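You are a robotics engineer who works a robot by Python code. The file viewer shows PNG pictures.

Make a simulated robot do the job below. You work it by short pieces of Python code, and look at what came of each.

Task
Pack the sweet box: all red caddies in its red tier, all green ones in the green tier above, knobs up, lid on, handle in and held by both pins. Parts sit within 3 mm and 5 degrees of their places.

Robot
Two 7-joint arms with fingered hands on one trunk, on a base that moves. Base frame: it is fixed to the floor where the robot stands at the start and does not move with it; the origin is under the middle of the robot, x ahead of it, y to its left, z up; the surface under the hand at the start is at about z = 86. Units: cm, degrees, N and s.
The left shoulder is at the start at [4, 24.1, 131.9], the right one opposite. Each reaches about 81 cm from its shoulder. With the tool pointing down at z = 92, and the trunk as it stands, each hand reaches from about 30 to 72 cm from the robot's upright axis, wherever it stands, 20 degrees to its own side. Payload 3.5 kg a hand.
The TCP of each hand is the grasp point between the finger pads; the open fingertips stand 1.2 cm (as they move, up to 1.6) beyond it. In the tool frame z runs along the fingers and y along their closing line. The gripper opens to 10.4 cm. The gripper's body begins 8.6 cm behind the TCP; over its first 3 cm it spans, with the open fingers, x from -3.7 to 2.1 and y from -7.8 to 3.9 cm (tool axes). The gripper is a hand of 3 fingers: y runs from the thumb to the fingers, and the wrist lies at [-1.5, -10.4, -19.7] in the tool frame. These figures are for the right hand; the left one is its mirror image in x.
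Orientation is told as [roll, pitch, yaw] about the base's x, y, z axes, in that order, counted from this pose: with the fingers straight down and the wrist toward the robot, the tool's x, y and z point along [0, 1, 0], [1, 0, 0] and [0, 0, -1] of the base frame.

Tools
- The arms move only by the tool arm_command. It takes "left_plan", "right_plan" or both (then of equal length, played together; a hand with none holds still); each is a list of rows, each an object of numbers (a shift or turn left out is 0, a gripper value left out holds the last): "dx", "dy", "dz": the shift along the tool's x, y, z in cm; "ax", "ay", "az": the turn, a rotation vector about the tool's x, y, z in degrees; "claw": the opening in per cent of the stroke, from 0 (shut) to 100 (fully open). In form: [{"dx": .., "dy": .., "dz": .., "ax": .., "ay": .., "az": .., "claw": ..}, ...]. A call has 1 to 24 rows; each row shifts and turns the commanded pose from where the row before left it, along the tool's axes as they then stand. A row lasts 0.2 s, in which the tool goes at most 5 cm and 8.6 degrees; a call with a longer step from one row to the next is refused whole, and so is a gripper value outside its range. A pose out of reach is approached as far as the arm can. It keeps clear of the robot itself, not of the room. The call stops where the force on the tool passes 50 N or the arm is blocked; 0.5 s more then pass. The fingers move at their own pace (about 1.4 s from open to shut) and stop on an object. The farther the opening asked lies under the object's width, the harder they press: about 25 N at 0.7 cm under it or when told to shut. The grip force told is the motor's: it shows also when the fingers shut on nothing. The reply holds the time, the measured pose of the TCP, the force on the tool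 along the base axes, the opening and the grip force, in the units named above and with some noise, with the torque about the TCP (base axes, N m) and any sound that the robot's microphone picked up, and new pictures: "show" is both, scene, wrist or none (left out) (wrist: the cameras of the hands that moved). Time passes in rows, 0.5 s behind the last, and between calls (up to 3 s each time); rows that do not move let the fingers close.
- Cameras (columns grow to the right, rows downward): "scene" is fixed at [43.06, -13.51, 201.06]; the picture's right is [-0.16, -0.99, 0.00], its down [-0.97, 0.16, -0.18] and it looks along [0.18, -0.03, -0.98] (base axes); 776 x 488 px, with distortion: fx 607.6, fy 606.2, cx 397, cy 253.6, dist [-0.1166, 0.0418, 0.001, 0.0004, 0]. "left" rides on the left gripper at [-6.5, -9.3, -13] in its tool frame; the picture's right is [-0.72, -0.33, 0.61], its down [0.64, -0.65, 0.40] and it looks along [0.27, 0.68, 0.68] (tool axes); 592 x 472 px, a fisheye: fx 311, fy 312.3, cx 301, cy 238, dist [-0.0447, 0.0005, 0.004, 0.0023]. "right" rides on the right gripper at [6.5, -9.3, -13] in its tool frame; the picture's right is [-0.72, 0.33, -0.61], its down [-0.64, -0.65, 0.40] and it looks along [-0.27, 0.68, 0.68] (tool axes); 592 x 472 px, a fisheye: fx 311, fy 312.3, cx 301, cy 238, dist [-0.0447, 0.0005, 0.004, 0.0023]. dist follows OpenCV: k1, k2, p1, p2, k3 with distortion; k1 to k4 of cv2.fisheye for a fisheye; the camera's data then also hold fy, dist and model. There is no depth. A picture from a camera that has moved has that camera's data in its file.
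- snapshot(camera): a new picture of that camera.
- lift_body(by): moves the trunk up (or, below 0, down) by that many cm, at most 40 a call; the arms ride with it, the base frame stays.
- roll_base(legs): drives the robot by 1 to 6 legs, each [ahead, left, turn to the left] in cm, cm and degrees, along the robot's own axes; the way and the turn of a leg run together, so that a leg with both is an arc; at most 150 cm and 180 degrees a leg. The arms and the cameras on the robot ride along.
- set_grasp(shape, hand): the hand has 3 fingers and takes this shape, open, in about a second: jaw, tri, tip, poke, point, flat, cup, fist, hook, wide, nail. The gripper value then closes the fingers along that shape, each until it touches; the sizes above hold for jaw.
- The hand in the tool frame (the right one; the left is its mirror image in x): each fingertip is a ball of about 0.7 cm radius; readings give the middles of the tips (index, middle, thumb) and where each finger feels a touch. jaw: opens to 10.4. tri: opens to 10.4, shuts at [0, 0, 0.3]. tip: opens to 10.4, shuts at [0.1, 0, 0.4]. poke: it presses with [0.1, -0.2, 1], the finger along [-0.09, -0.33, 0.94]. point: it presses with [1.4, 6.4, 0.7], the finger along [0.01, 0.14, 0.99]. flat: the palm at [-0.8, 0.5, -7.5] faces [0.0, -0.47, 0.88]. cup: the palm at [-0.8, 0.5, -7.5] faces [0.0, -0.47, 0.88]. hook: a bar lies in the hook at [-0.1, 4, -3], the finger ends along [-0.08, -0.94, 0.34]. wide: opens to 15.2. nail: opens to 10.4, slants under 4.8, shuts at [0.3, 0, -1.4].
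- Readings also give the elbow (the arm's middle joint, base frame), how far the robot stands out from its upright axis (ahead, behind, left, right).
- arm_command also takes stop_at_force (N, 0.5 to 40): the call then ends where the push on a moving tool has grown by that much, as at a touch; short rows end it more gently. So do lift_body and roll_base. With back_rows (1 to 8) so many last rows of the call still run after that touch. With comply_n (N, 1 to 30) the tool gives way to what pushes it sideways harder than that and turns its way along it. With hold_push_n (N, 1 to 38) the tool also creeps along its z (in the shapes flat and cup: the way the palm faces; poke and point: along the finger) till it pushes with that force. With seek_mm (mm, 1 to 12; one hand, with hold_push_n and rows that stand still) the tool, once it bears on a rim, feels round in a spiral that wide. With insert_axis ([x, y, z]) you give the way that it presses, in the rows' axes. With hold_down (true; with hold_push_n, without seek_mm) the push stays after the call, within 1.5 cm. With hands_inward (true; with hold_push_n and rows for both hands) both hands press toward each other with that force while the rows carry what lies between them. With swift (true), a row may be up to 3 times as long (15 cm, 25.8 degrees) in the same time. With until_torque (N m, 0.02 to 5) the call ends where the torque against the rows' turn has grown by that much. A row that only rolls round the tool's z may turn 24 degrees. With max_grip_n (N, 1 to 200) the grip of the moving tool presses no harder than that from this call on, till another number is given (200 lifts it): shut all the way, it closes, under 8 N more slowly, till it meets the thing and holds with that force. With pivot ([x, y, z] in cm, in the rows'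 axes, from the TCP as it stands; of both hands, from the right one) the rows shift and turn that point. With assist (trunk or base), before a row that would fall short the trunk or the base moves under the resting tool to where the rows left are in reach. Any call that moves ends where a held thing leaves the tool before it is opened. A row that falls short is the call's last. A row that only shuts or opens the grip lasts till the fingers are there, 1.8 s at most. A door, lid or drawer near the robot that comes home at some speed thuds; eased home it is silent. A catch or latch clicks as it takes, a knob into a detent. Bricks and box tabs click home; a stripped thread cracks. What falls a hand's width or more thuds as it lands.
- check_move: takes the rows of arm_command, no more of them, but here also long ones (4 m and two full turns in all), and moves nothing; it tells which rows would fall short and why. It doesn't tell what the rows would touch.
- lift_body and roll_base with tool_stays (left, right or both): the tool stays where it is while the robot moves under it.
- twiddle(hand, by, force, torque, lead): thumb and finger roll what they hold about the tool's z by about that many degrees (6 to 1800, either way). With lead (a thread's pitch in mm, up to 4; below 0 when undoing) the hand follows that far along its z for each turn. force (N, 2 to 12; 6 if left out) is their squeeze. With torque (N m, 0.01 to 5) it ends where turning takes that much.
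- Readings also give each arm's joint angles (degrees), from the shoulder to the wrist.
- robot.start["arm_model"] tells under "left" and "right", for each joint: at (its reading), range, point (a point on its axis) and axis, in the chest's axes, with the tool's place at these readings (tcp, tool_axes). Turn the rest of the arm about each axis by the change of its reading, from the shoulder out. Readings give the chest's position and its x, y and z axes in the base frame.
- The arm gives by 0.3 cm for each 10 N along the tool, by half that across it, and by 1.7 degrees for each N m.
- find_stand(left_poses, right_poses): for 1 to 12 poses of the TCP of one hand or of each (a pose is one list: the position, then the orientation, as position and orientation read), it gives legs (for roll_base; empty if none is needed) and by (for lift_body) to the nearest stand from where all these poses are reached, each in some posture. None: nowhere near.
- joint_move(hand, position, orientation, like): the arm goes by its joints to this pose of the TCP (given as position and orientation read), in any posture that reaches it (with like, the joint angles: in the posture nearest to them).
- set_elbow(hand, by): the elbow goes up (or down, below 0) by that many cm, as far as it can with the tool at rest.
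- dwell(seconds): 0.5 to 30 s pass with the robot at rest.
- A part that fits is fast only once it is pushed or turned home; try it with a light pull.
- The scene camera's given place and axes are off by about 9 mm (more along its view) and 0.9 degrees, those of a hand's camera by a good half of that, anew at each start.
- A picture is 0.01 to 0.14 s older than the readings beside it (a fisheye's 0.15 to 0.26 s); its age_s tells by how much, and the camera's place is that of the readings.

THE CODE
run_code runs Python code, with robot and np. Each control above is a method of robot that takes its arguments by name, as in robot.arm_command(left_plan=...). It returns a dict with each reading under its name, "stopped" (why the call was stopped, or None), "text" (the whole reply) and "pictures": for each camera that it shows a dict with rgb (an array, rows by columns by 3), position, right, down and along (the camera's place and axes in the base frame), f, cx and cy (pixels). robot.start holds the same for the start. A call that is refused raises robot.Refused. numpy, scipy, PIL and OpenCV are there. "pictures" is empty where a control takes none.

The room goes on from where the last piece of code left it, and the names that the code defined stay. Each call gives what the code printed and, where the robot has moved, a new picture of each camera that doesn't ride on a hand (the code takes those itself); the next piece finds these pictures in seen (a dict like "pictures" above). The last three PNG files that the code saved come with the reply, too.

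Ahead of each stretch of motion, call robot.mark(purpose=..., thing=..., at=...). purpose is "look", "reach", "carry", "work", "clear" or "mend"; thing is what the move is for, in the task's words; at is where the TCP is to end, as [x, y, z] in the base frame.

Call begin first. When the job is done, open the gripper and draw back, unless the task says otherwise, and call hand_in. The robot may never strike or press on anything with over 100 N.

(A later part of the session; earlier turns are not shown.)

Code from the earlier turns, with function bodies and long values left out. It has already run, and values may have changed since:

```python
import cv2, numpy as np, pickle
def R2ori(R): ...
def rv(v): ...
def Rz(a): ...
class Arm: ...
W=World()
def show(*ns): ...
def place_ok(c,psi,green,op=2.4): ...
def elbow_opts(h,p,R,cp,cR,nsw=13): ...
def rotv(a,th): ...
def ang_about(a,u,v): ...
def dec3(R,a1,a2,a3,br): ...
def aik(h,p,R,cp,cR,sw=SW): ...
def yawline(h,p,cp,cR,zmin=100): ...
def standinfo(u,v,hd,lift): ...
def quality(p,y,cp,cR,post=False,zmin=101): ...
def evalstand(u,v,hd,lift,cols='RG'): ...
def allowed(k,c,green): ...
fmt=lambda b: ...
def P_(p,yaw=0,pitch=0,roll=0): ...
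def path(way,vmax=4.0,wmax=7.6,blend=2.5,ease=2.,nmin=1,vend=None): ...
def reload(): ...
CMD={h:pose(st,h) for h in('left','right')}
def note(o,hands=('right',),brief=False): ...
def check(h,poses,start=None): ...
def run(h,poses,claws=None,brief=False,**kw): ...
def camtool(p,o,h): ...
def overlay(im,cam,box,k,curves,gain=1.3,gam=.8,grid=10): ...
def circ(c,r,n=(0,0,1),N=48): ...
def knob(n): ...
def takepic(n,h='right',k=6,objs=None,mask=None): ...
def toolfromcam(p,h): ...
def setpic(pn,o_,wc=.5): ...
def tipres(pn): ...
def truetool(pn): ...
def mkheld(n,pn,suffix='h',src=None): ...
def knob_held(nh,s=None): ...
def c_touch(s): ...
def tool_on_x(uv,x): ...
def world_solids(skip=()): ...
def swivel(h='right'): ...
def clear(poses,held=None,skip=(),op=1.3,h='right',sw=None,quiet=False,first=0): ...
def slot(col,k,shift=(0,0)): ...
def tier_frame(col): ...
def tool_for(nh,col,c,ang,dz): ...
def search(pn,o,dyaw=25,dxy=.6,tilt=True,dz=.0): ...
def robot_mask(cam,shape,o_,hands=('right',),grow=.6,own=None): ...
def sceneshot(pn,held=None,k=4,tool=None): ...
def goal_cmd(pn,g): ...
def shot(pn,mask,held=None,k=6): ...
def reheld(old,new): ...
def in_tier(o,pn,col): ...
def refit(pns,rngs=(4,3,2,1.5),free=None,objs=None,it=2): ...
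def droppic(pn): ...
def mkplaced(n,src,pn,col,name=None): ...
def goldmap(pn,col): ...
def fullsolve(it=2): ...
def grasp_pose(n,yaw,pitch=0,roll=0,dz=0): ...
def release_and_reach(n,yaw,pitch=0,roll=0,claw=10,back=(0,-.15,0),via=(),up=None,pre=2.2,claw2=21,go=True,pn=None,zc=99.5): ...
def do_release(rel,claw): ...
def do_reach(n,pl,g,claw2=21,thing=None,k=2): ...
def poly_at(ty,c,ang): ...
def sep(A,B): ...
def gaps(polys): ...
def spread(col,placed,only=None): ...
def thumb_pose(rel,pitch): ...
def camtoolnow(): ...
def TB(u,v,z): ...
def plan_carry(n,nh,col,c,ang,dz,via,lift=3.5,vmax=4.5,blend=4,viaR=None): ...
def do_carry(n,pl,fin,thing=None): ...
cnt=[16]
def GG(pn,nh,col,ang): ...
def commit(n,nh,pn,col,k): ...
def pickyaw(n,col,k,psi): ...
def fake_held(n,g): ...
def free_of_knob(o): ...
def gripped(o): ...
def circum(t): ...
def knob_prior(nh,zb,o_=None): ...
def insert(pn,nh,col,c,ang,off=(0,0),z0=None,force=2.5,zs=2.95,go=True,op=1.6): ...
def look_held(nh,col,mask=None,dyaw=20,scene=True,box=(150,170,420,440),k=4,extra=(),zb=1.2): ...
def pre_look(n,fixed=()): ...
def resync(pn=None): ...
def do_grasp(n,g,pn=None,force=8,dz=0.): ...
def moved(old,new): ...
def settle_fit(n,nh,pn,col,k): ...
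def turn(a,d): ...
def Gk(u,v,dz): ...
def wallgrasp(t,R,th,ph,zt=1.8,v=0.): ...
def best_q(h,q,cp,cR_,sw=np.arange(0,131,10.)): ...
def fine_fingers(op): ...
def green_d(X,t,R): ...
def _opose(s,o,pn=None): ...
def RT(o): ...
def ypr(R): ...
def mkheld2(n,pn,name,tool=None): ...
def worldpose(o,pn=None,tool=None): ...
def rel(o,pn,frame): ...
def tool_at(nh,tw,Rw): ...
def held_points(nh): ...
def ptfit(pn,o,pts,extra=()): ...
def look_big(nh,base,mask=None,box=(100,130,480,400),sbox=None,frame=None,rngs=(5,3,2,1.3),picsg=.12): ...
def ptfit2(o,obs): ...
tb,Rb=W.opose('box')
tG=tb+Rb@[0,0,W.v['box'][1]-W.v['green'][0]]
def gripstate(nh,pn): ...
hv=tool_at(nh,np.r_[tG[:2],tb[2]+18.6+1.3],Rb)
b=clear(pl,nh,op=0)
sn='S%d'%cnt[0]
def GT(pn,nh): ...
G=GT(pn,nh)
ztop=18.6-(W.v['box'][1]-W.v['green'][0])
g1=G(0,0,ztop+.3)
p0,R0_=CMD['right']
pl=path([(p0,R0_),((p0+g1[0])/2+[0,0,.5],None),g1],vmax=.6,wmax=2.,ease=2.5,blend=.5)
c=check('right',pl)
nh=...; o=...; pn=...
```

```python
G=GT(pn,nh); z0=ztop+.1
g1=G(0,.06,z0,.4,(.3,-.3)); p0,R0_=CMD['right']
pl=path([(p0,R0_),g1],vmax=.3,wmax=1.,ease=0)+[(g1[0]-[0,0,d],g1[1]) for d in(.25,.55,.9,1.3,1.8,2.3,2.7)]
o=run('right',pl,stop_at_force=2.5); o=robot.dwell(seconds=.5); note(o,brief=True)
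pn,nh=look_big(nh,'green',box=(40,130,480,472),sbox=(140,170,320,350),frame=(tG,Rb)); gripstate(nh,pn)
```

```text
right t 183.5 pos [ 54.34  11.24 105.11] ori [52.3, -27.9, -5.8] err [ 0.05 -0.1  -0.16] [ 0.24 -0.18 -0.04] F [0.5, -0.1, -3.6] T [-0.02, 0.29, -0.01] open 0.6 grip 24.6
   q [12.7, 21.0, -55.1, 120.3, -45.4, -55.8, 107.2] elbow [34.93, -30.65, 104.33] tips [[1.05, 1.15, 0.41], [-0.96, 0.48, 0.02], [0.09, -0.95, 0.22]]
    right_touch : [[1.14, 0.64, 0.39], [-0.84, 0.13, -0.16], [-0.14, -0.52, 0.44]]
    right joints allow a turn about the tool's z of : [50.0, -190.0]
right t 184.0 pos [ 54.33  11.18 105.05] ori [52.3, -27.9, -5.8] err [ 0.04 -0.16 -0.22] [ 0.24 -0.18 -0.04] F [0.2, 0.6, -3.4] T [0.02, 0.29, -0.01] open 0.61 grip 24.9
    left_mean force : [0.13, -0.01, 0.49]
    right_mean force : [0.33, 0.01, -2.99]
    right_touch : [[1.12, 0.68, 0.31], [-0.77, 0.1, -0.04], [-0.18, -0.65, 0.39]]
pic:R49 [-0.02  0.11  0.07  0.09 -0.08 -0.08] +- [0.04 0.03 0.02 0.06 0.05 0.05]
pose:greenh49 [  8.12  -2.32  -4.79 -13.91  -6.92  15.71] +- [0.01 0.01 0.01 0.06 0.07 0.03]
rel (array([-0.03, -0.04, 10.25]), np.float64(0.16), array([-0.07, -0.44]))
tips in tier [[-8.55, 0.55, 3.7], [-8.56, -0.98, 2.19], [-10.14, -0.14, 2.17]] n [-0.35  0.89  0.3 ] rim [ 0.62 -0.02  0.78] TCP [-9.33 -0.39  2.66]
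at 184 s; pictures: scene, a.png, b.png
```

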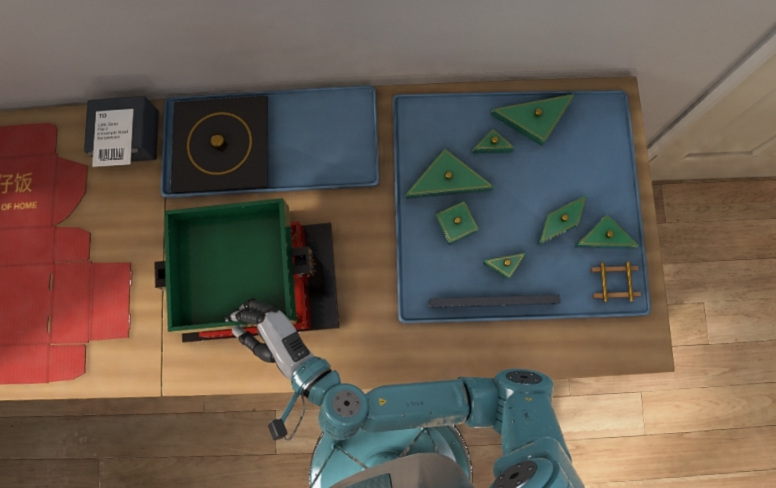

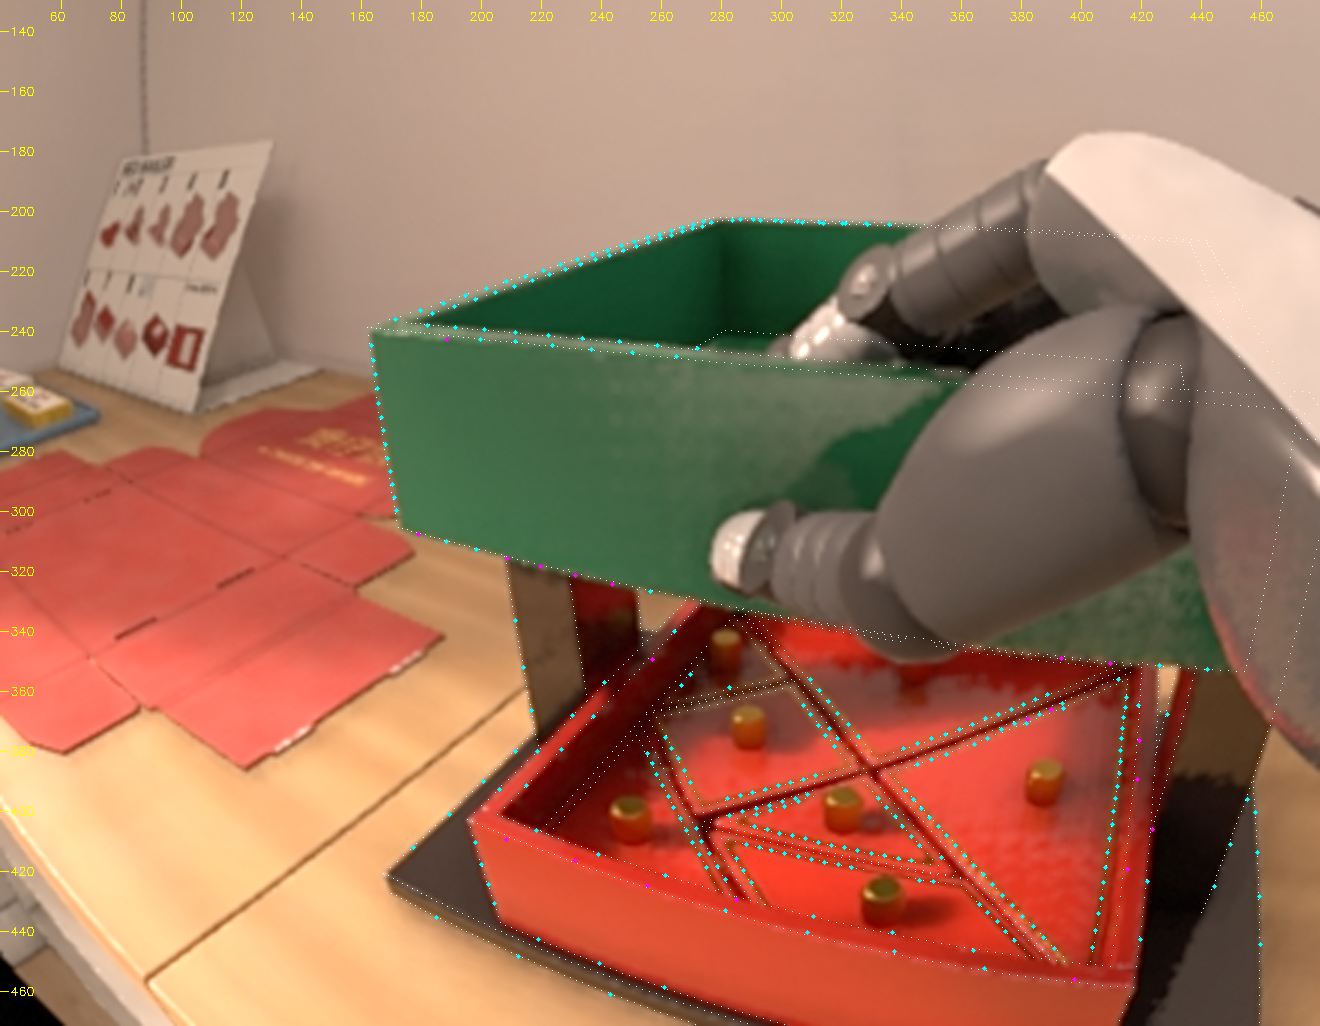

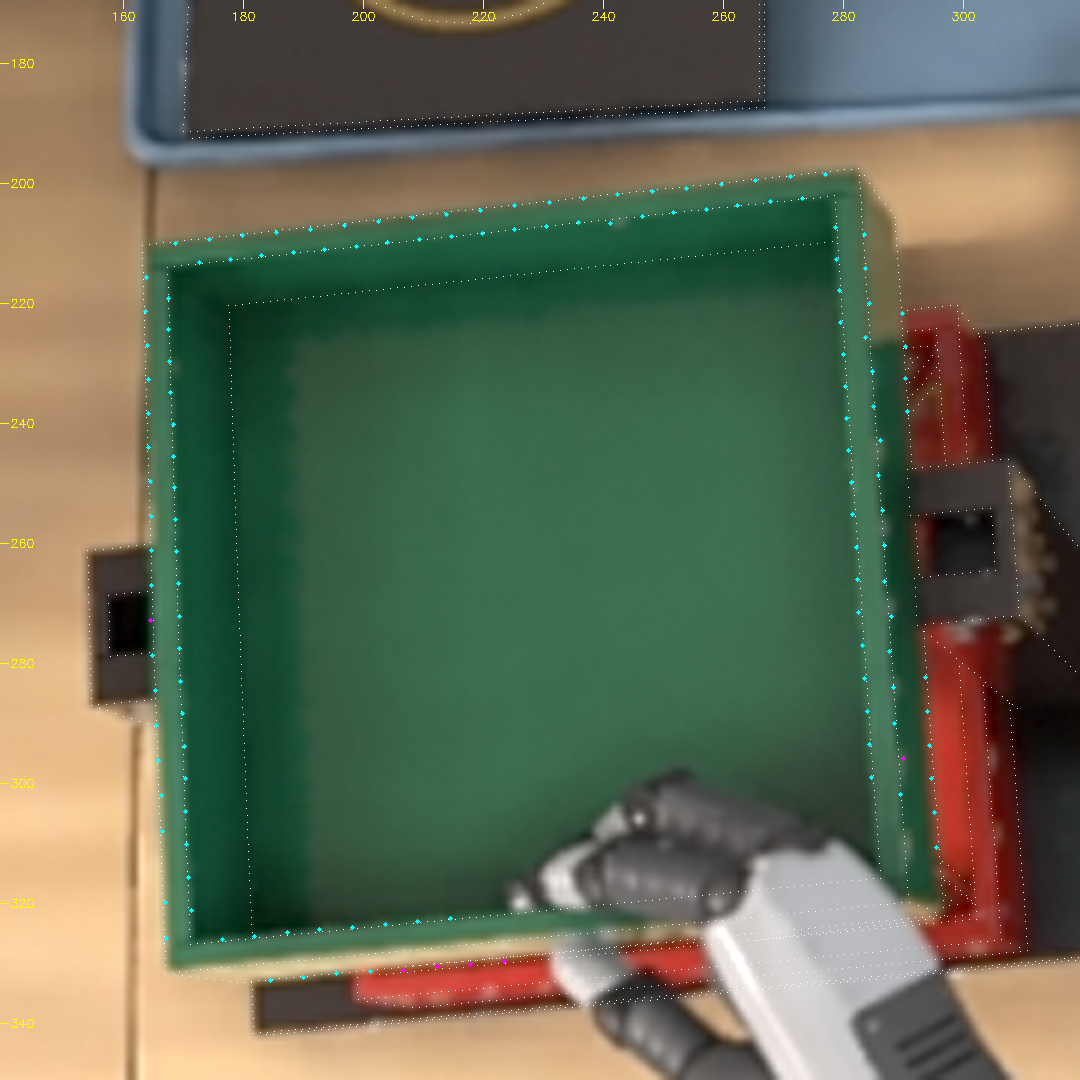

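```python
G=GT(pn,nh); g1=G(0,0.02,.95,0,(0,-.2)); p0,R0_=CMD['right']
pl=path([(p0,R0_),g1],vmax=1.2,wmax=1.,ease=1.5); gE=G(0,0,0); print(len(pl)); b=clear(pl+[gE],None,op=0); c=check('right',pl+[gE]); print(gE[0]+gE[1]@[-1.5,-10.4,-19.7])
if 'every row' in c['text'] and b['hand'][0]>.5 and b['arm'][0]>1.5:
    o=run('right',pl,stop_at_force=4); o=robot.dwell(seconds=.5); note(o,brief=True)
    pn,nh=look_big(nh,'green',box=(40,130,480,472),sbox=(140,170,320,350),frame=(tG,Rb)); gripstate(nh,pn)
```

```text
10
clear {'tips': (0.89, 'box0', 10), 'hand': (3.2, 'box0', 10), 'arm': (5.22, 'RL2p0', 10)} swivel 28.0 min joint margin 24
check: every row is in reach
[ 38.5   -3.54 100.03]
right t 188.2 pos [54.49 11.39 95.92] ori [52.4, -27.9, -5.8] err [ 0.15 -0.02 -0.09] [ 0.24 -0.43  0.17] F [0.9, 0.6, -2.7] T [0.0, 0.29, -0.02] open 0.54 grip 24.9
   q [8.6, 19.2, -55.8, 102.8, -62.5, -45.3, 126.6] elbow [32.32, -30.9, 103.43] tips [[1.05, 1.15, 0.41], [-0.83, 0.41, -0.01], [0.11, -1.04, 0.26]]
    right_touch : [[1.28, 0.72, 0.33], [-0.72, -0.03, -0.06], [0.02, -0.66, 0.41]]
    right joints allow a turn about the tool's z of : [60.0, -190.0]
right t 188.7 pos [54.48 11.38 95.95] ori [52.3, -27.9, -5.6] err [ 0.14 -0.03 -0.06] [ 0.15 -0.42  0.32] F [-0.4, -0.4, -3.0] T [-0.01, 0.29, 0.0] open 0.54 grip 25.0
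    left_mean force : [-0.07, 0.02, 0.18]
    right_mean force : [-0.15, -0.26, -2.85]
    right_touch : [[1.21, 0.64, 0.33], [-0.69, 0.01, -0.14], [0.09, -0.58, 0.4]]
pic:R50 [-0.07  0.06  0.1  -0.03  0.07  0.1 ] +- [0.03 0.03 0.01 0.08 0.07 0.04]
pose:greenh50 [  7.89  -2.55  -5.01 -16.52  -5.84  17.32] +- [0.01 0.01 0.01 0.06 0.07 0.04]
rel (array([-0.08, -0.08,  0.71]), np.float64(-2.27), array([0.53, 1.39]))
tips in tier [[-8.59, 0.47, 3.73], [-8.62, -1.02, 2.31], [-10.18, -0.26, 2.1]] n [-0.4   0.87  0.29] rim [0.61 0.02 0.79] TCP [-9.3  -0.51  2.67]
at 189 s; pictures: scene, a.png, b.png
```

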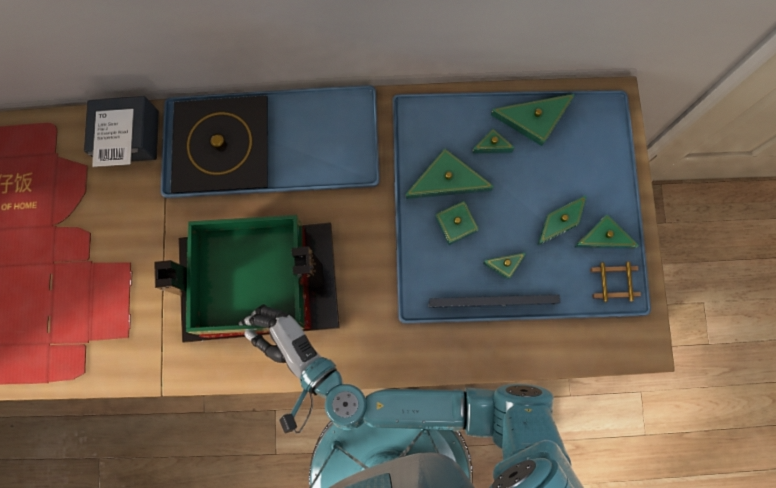

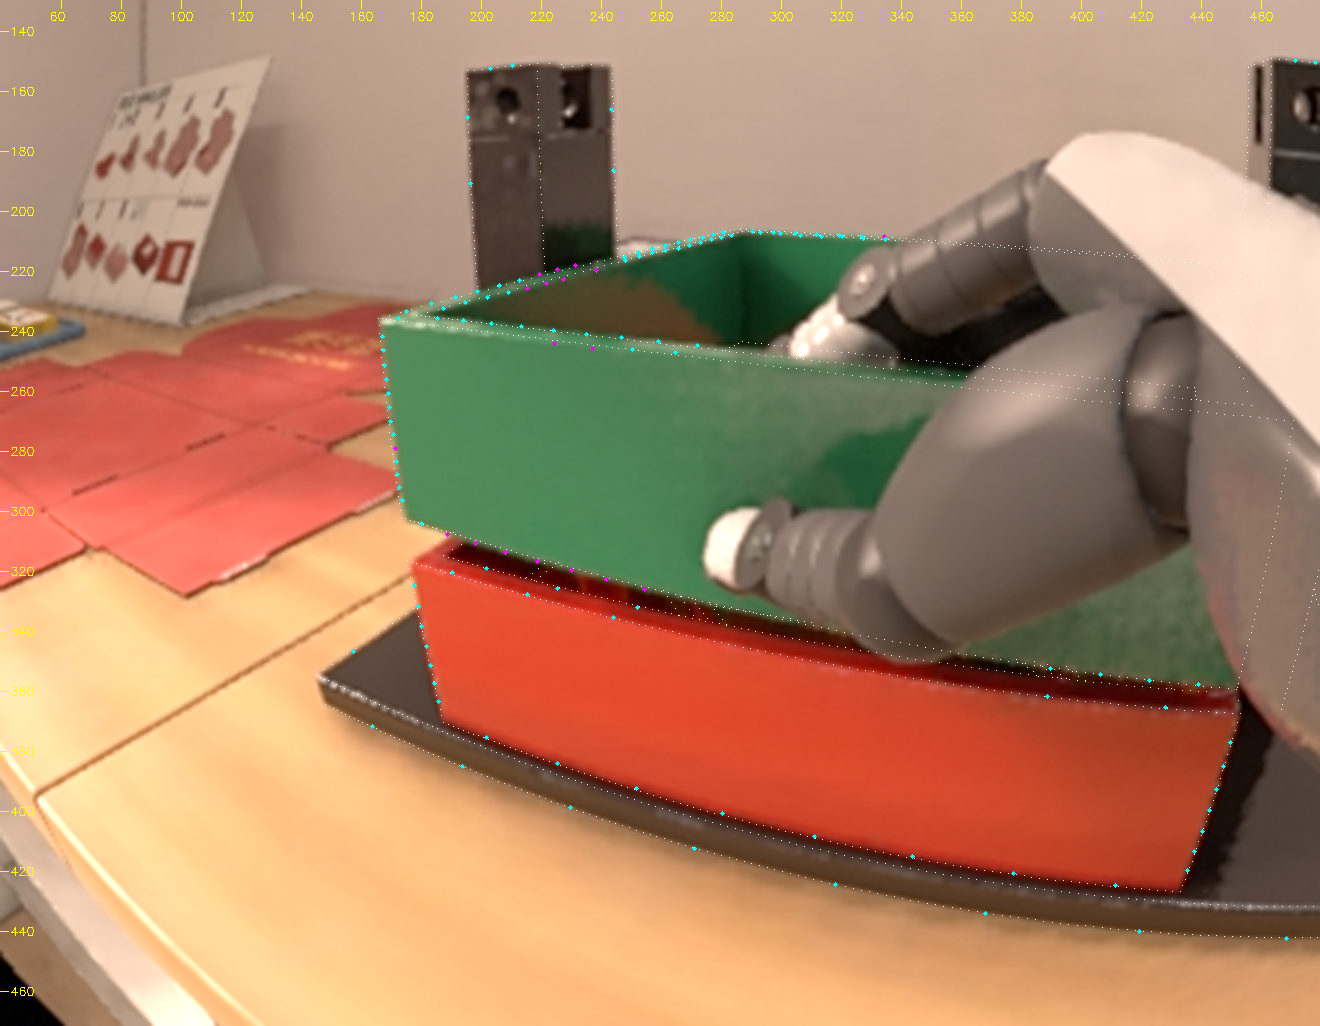

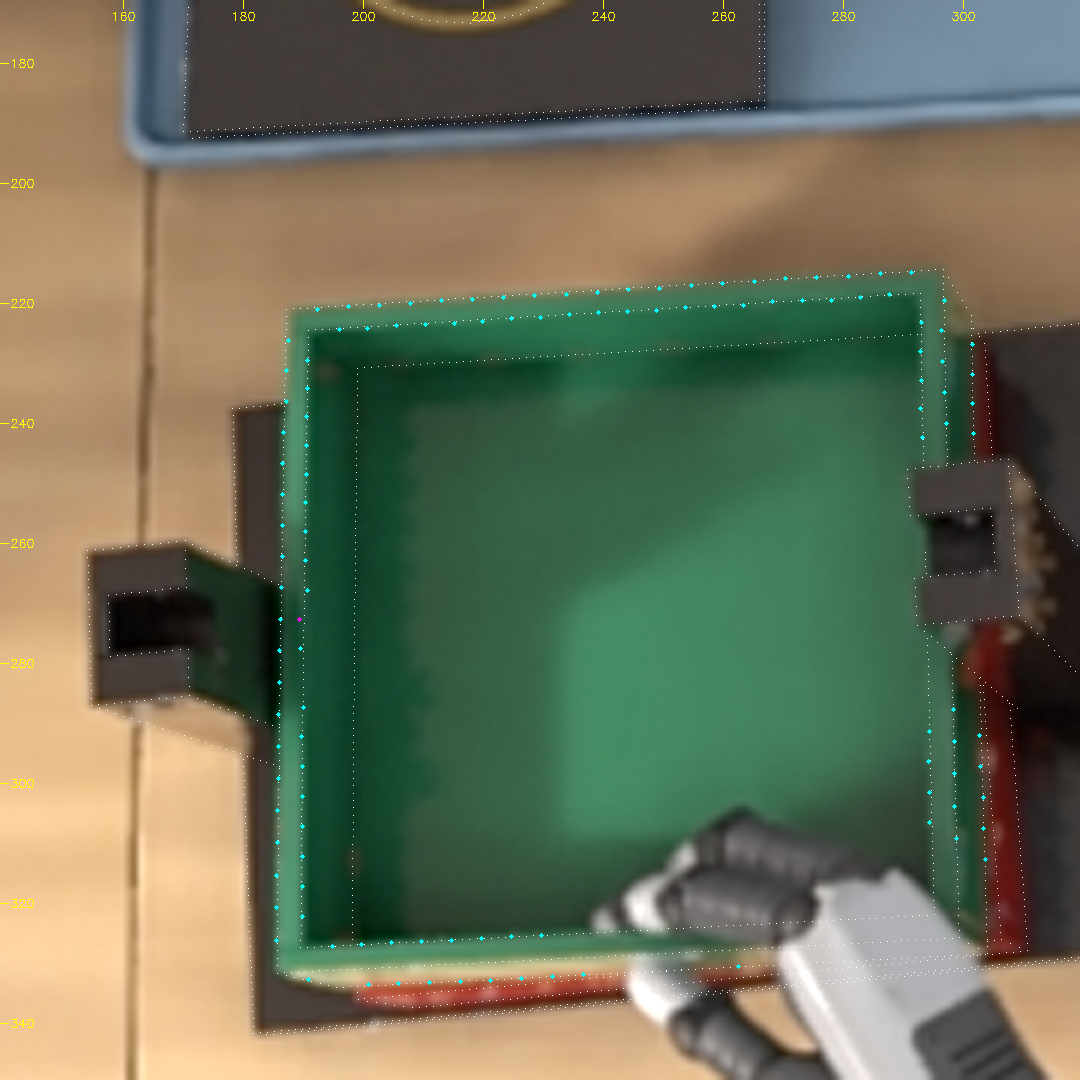

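```python
G=GT(pn,nh); p0,R0_=CMD['right']
g1=G(0,0.02,.8,.35,(0,-.1))
pl=path([(p0,R0_),g1],vmax=.3,wmax=1.1,ease=0)+[(g1[0]-[0,0,d],g1[1]) for d in(.15,.3,.45,.6,.72,.84,.95,1.05)]
o=run('right',pl,stop_at_force=4.5); o=robot.dwell(seconds=.5); note(o,brief=True)
pn,nh=look_big(nh,'green',box=(40,130,480,472),sbox=(140,170,320,350),frame=(tG,Rb)); gripstate(nh,pn)
```

```text
right t 191.5 pos [54.38 11.07 95.08] ori [52.0, -29.6, -3.0] err [ 0.05 -0.05  0.27] [ 0.38 -0.63  0.16] F [0.4, 0.7, -0.7] T [0.01, 0.22, 0.08] open 0.65 grip 25.1
   q [8.7, 20.7, -55.9, 101.2, -65.4, -41.9, 129.4] elbow [32.4, -31.65, 103.65] tips [[0.85, 1.04, 0.41], [-0.93, 0.34, -0.13], [0.11, -1.04, 0.26]]
    right_touch : [[0.97, 0.75, 0.34], [-0.79, 0.03, -0.15], [-0.06, -0.66, 0.31]]
    right joints allow a turn about the tool's z of : [60.0, -190.0]
    stopped in row 11 (right hand) : the force on the tool changed by as much as was asked; the commanded pose now lies on the row's line, as far along as the tool got
   STOPPED: stopped in row 11 (right hand): the force on the tool changed by as much as was asked; the commanded pose now lies on the row's line, as far along as the tool got
right t 192.0 pos [54.38 11.07 95.09] ori [52.0, -29.6, -3.0] err [0.   0.   0.01] [0. 0. 0.] F [-0.5, 0.3, -2.3] T [-0.04, 0.16, 0.08] open 0.63 grip 24.7
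    left_mean force : [0.15, -0.52, 0.6]
    right_mean force : [0.21, 0.64, -1.31]
    right_touch : [[1.04, 0.68, 0.27], [-0.84, 0.1, -0.21], [-0.03, -0.64, 0.41]]
pic:R51 [-0.07  0.1   0.05 -0.06  0.04  0.01] +- [0.03 0.03 0.01 0.08 0.06 0.04]
pose:greenh51 [  7.92  -2.72  -4.94 -17.31  -6.06  16.85] +- [0.01 0.01 0.01 0.06 0.07 0.04]
rel (array([ 0.04, -0.1 ,  0.23]), np.float64(-0.59), array([ 0.05, -0.74]))
tips in tier [[-8.65, 0.39, 3.56], [-8.7, -1.14, 2.29], [-10.22, -0.24, 2.13]] n [-0.4   0.88  0.27] rim [0.6  0.03 0.8 ] TCP [-9.33 -0.48  2.7 ]
at 192 s; pictures: scene, a.png, b.png
```

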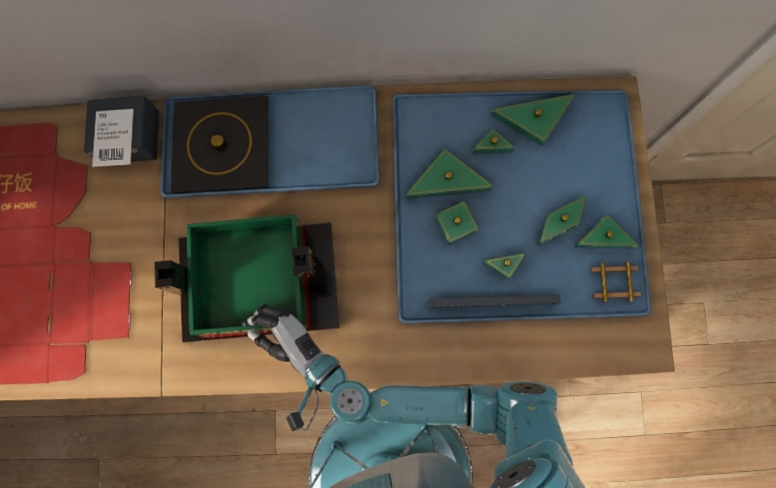

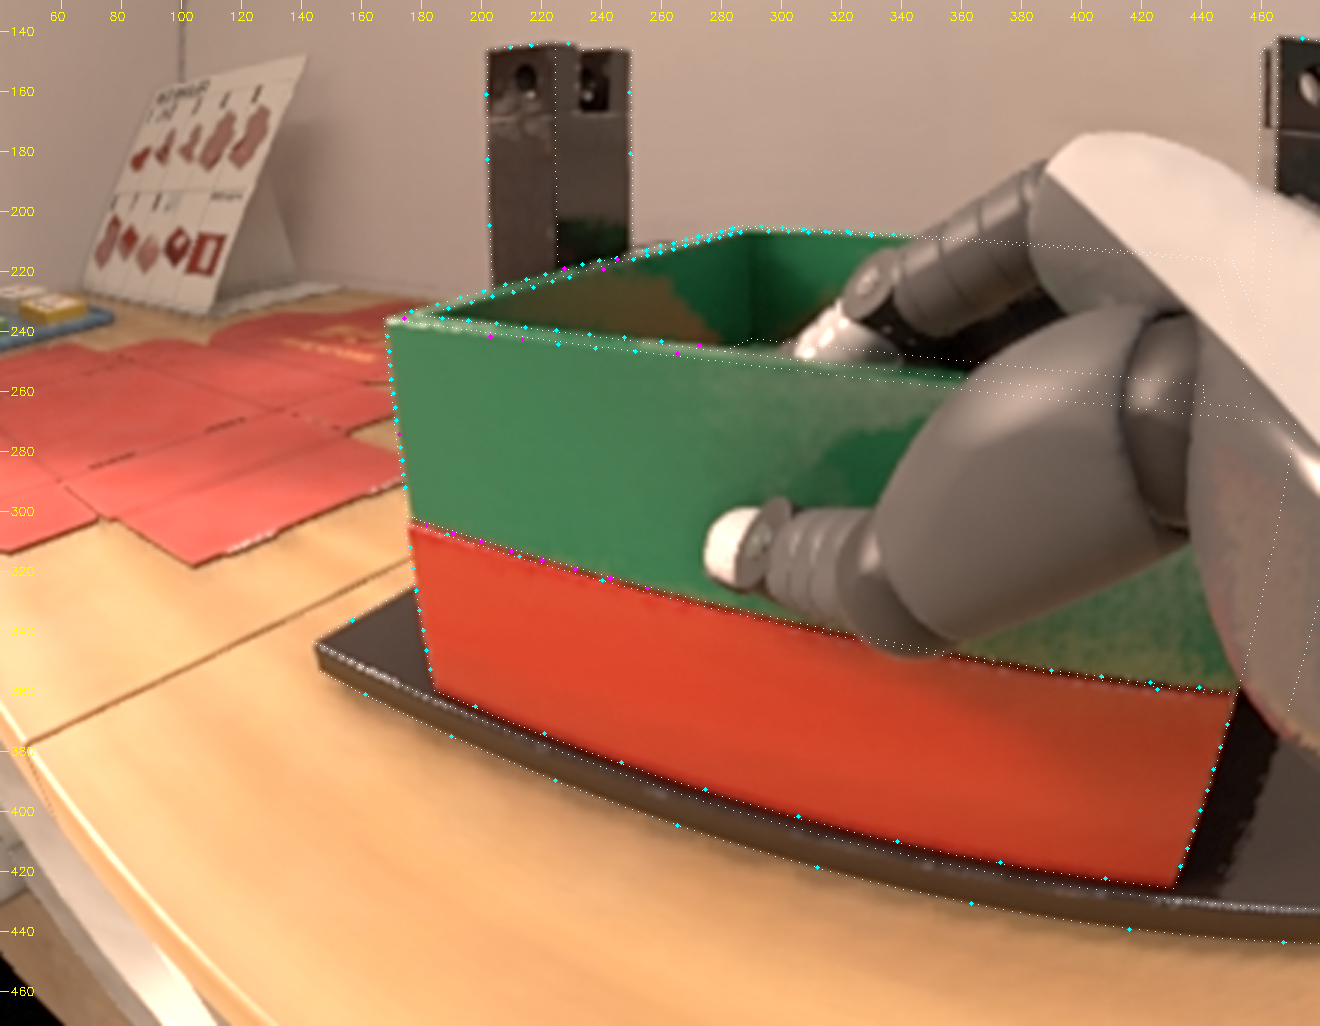

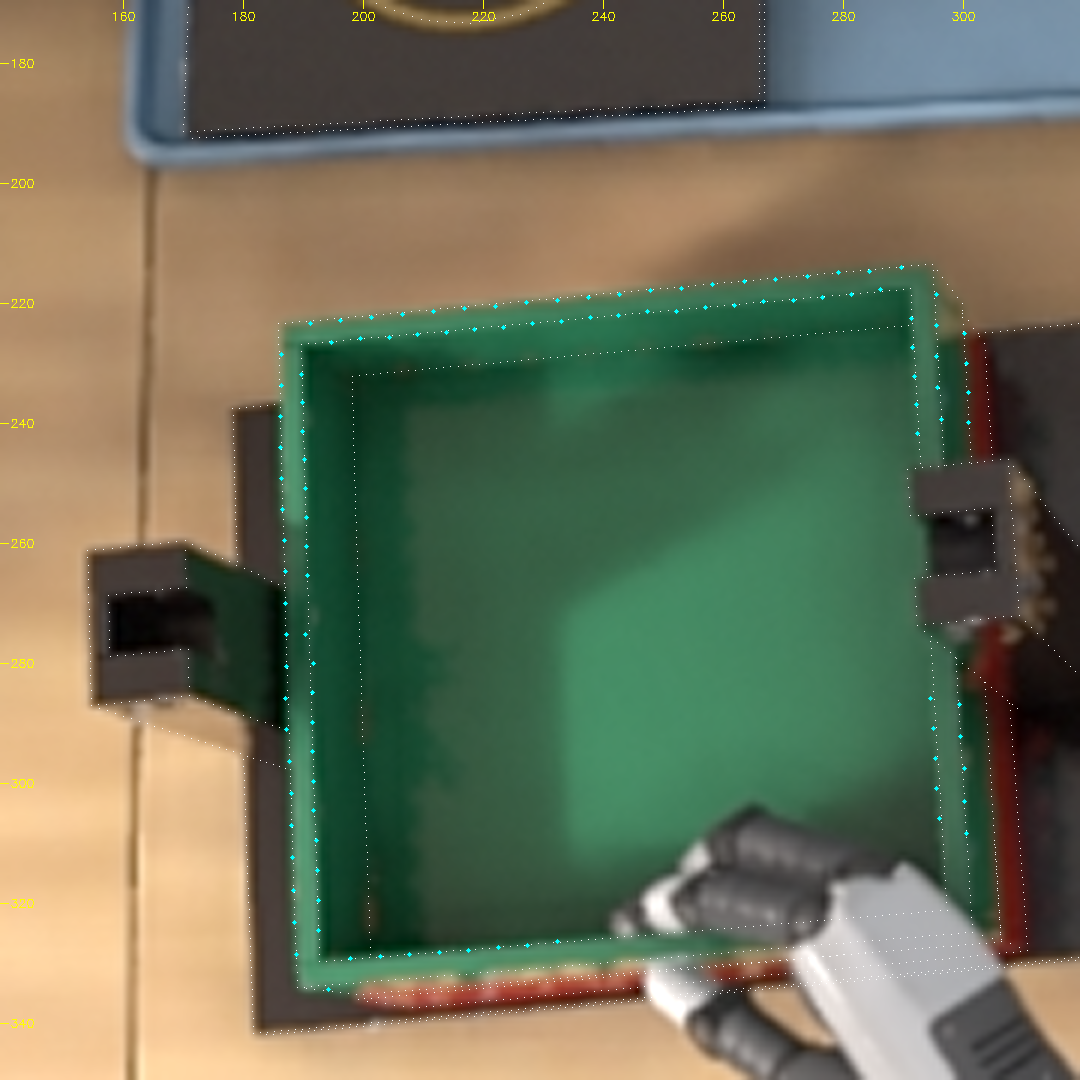

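```python
resync(pn); p0,R0_=CMD['right']; piv=tG+Rb@[-9.5,0,.48]
def about(p,R,piv,D,d=(0,0,0)): return piv+D@(p-piv)+np.array(d),D@R
pl=[about(p0,R0_,piv,Rb@rv([0,2.2*f,.5*min(1,2*f)])@Rb.T,[0,0,-.06*f]) for f in(.25,.5,.75,1,1,1,1)]
o=run('right',pl)
pn,nh=look_big(nh,'green',box=(40,130,480,472),sbox=(140,170,320,350),frame=(tG,Rb)); gripstate(nh,pn)
```

```text
resync [0.03 0.11 0.07]
right t 193.5 pos [54.42 11.08 95.05] ori [51.7, -27.4, -2.4] err [-0.09 -0.09 -0.03] [-0.28 -0.03 -0.01] F [-2.9, 1.3, 2.8] T [0.03, 0.13, 0.07] open 0.63 grip 24.7
   q [9.2, 21.2, -55.6, 102.3, -61.0, -41.5, 127.2] elbow [32.66, -31.55, 103.97] tips [[0.85, 1.04, 0.41], [-0.93, 0.34, -0.13], [0.11, -1.04, 0.26]]
    left_mean force : [-0.05, 0.2, -0.35]
    right_mean force : [-1.81, 1.43, 2.2]
    right_touch : [[1.0, 0.66, 0.28], [-0.78, 0.03, -0.16], [-0.12, -0.57, 0.38]]
    right joints allow a turn about the tool's z of : [70.0, -190.0]
pic:R52 [-0.08  0.01  0.03 -0.02  0.04  0.09] +- [0.03 0.04 0.01 0.08 0.06 0.05]
pose:greenh52 [  8.08  -2.77  -4.6  -17.63  -6.38  14.7 ] +- [0.01 0.01 0.01 0.06 0.07 0.04]
rel (array([ 0.06, -0.08,  0.23]), np.float64(-0.56), array([ 0.15, -0.76]))
tips in tier [[-8.6, 0.4, 3.52], [-8.68, -1.14, 2.26], [-10.22, -0.25, 2.15]] n [-0.38  0.89  0.24] rim [0.61 0.04 0.79] TCP [-9.31 -0.49  2.68]
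at 194 s; pictures: scene, a.png, b.png
```

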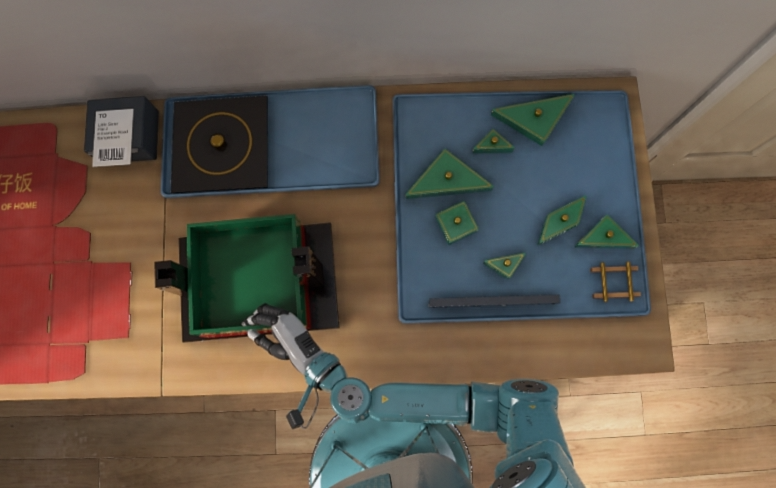

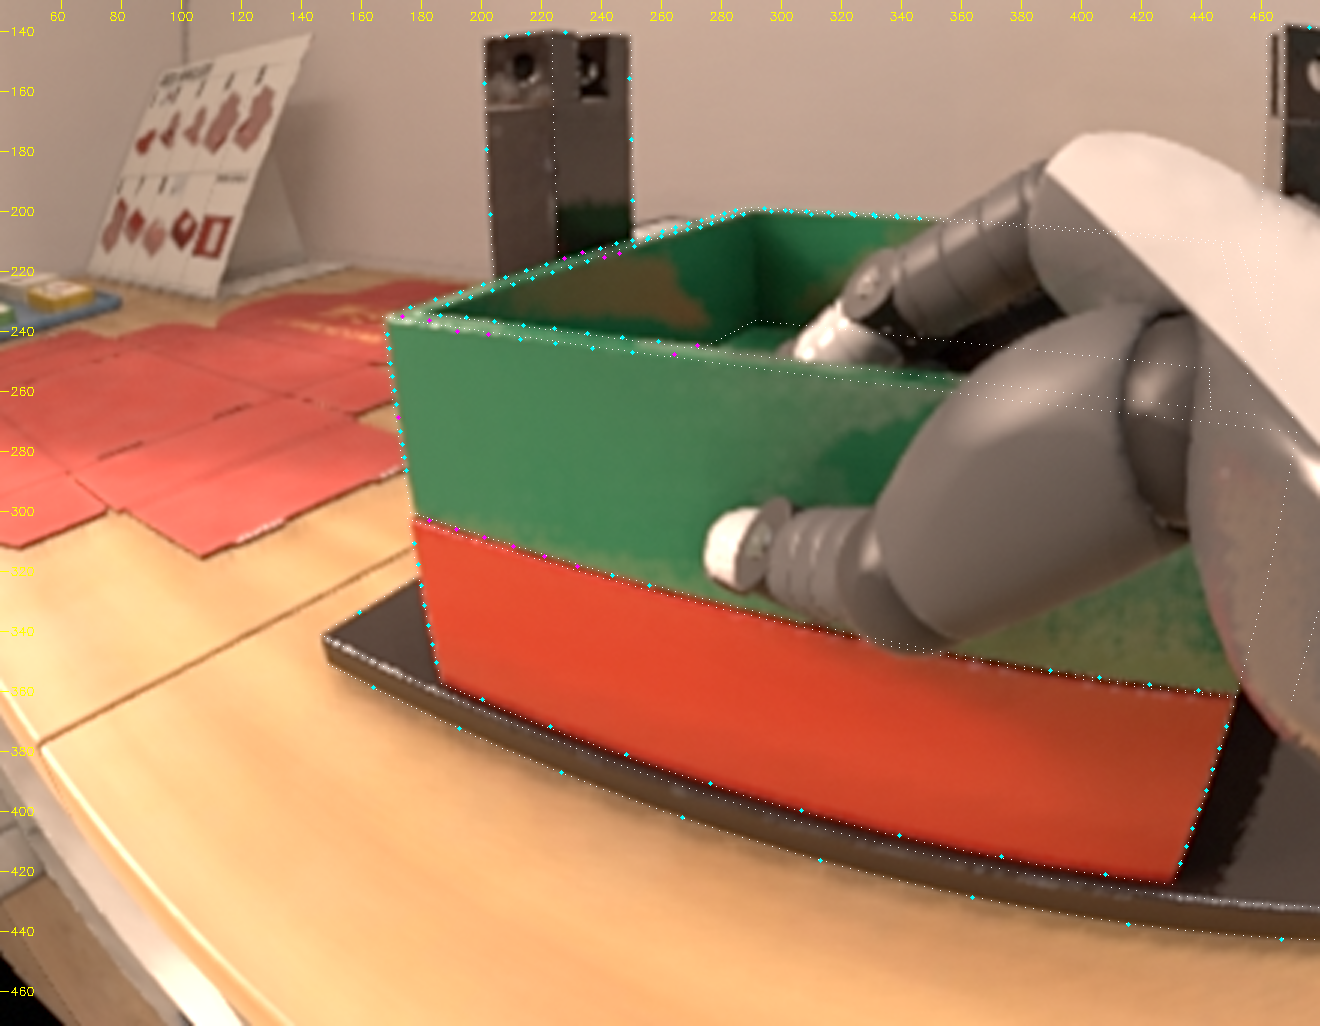

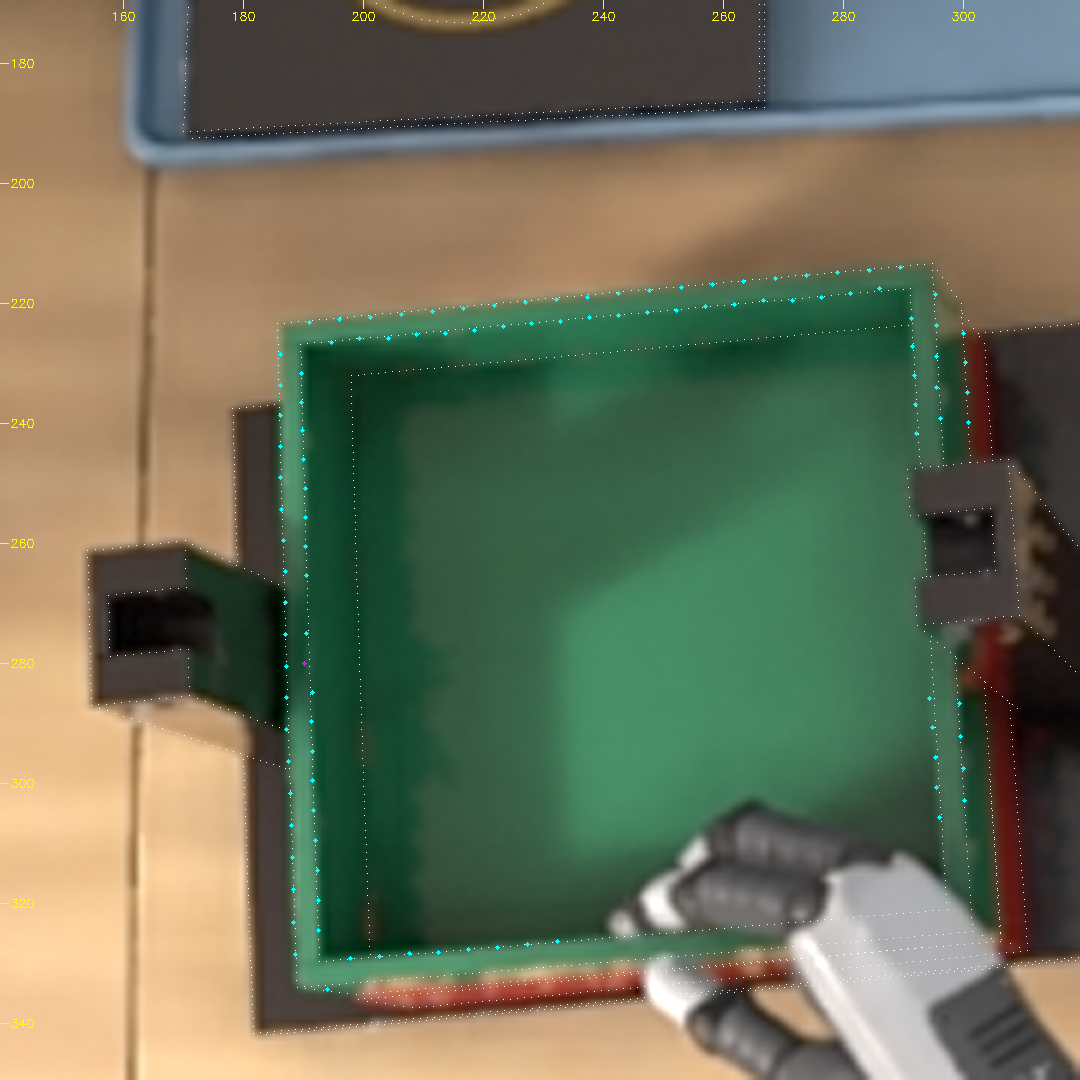

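```python
p0,R0_=CMD['right']; piv=tG+Rb@[-9.4,0,2.]
pl=[about(p0,R0_,piv,Rz(4.5*f),Rb@[-.15*min(1,2*f),.06*min(1,2*f),.03*min(1,2*f)]) for f in list(np.linspace(0,1,9)[1:])+[1,1,1]]
o=run('right',pl)
pn,nh=look_big(nh,'green',box=(40,130,480,472),sbox=(140,170,320,350),frame=(tG,Rb)); gripstate(nh,pn)
```

```text
right t 195.8 pos [54.53 11.22 95.16] ori [52.0, -27.1, 2.0] err [ 0.12 -0.03  0.05] [-0.03  0.26  0.02] F [-0.4, -0.2, -2.2] T [0.06, 0.19, -0.02] open 0.62 grip 25.4
   q [10.6, 23.9, -55.8, 102.5, -58.7, -36.6, 127.7] elbow [33.86, -32.85, 104.73] tips [[0.86, 1.16, 0.41], [-0.93, 0.34, -0.13], [0.11, -1.04, 0.26]]
    left_mean force : [0.16, 0.49, -0.15]
    right_mean force : [-0.03, 0.37, -3.06]
    right_touch : [[1.09, 0.78, 0.36], [-0.74, 0.05, -0.16], [-0.06, -0.62, 0.39]]
    right joints allow a turn about the tool's z of : [80.0, -180.0]
pic:R53 [-0.04  0.15  0.08 -0.1   0.02  0.05] +- [0.03 0.04 0.01 0.08 0.06 0.05]
pose:greenh53 [  7.88  -3.34  -4.57 -21.15  -6.39  14.96] +- [0.01 0.01 0.01 0.07 0.08 0.04]
rel (array([0.04, 0.07, 0.09]), np.float64(0.4), array([ 0.31, -0.12]))
tips in tier [[-8.55, 0.48, 3.62], [-8.63, -1.07, 2.3], [-10.22, -0.28, 2.19]] n [-0.42  0.89  0.2 ] rim [0.58 0.09 0.81] TCP [-9.3  -0.46  2.72]
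at 196 s; pictures: scene, a.png, b.png
```

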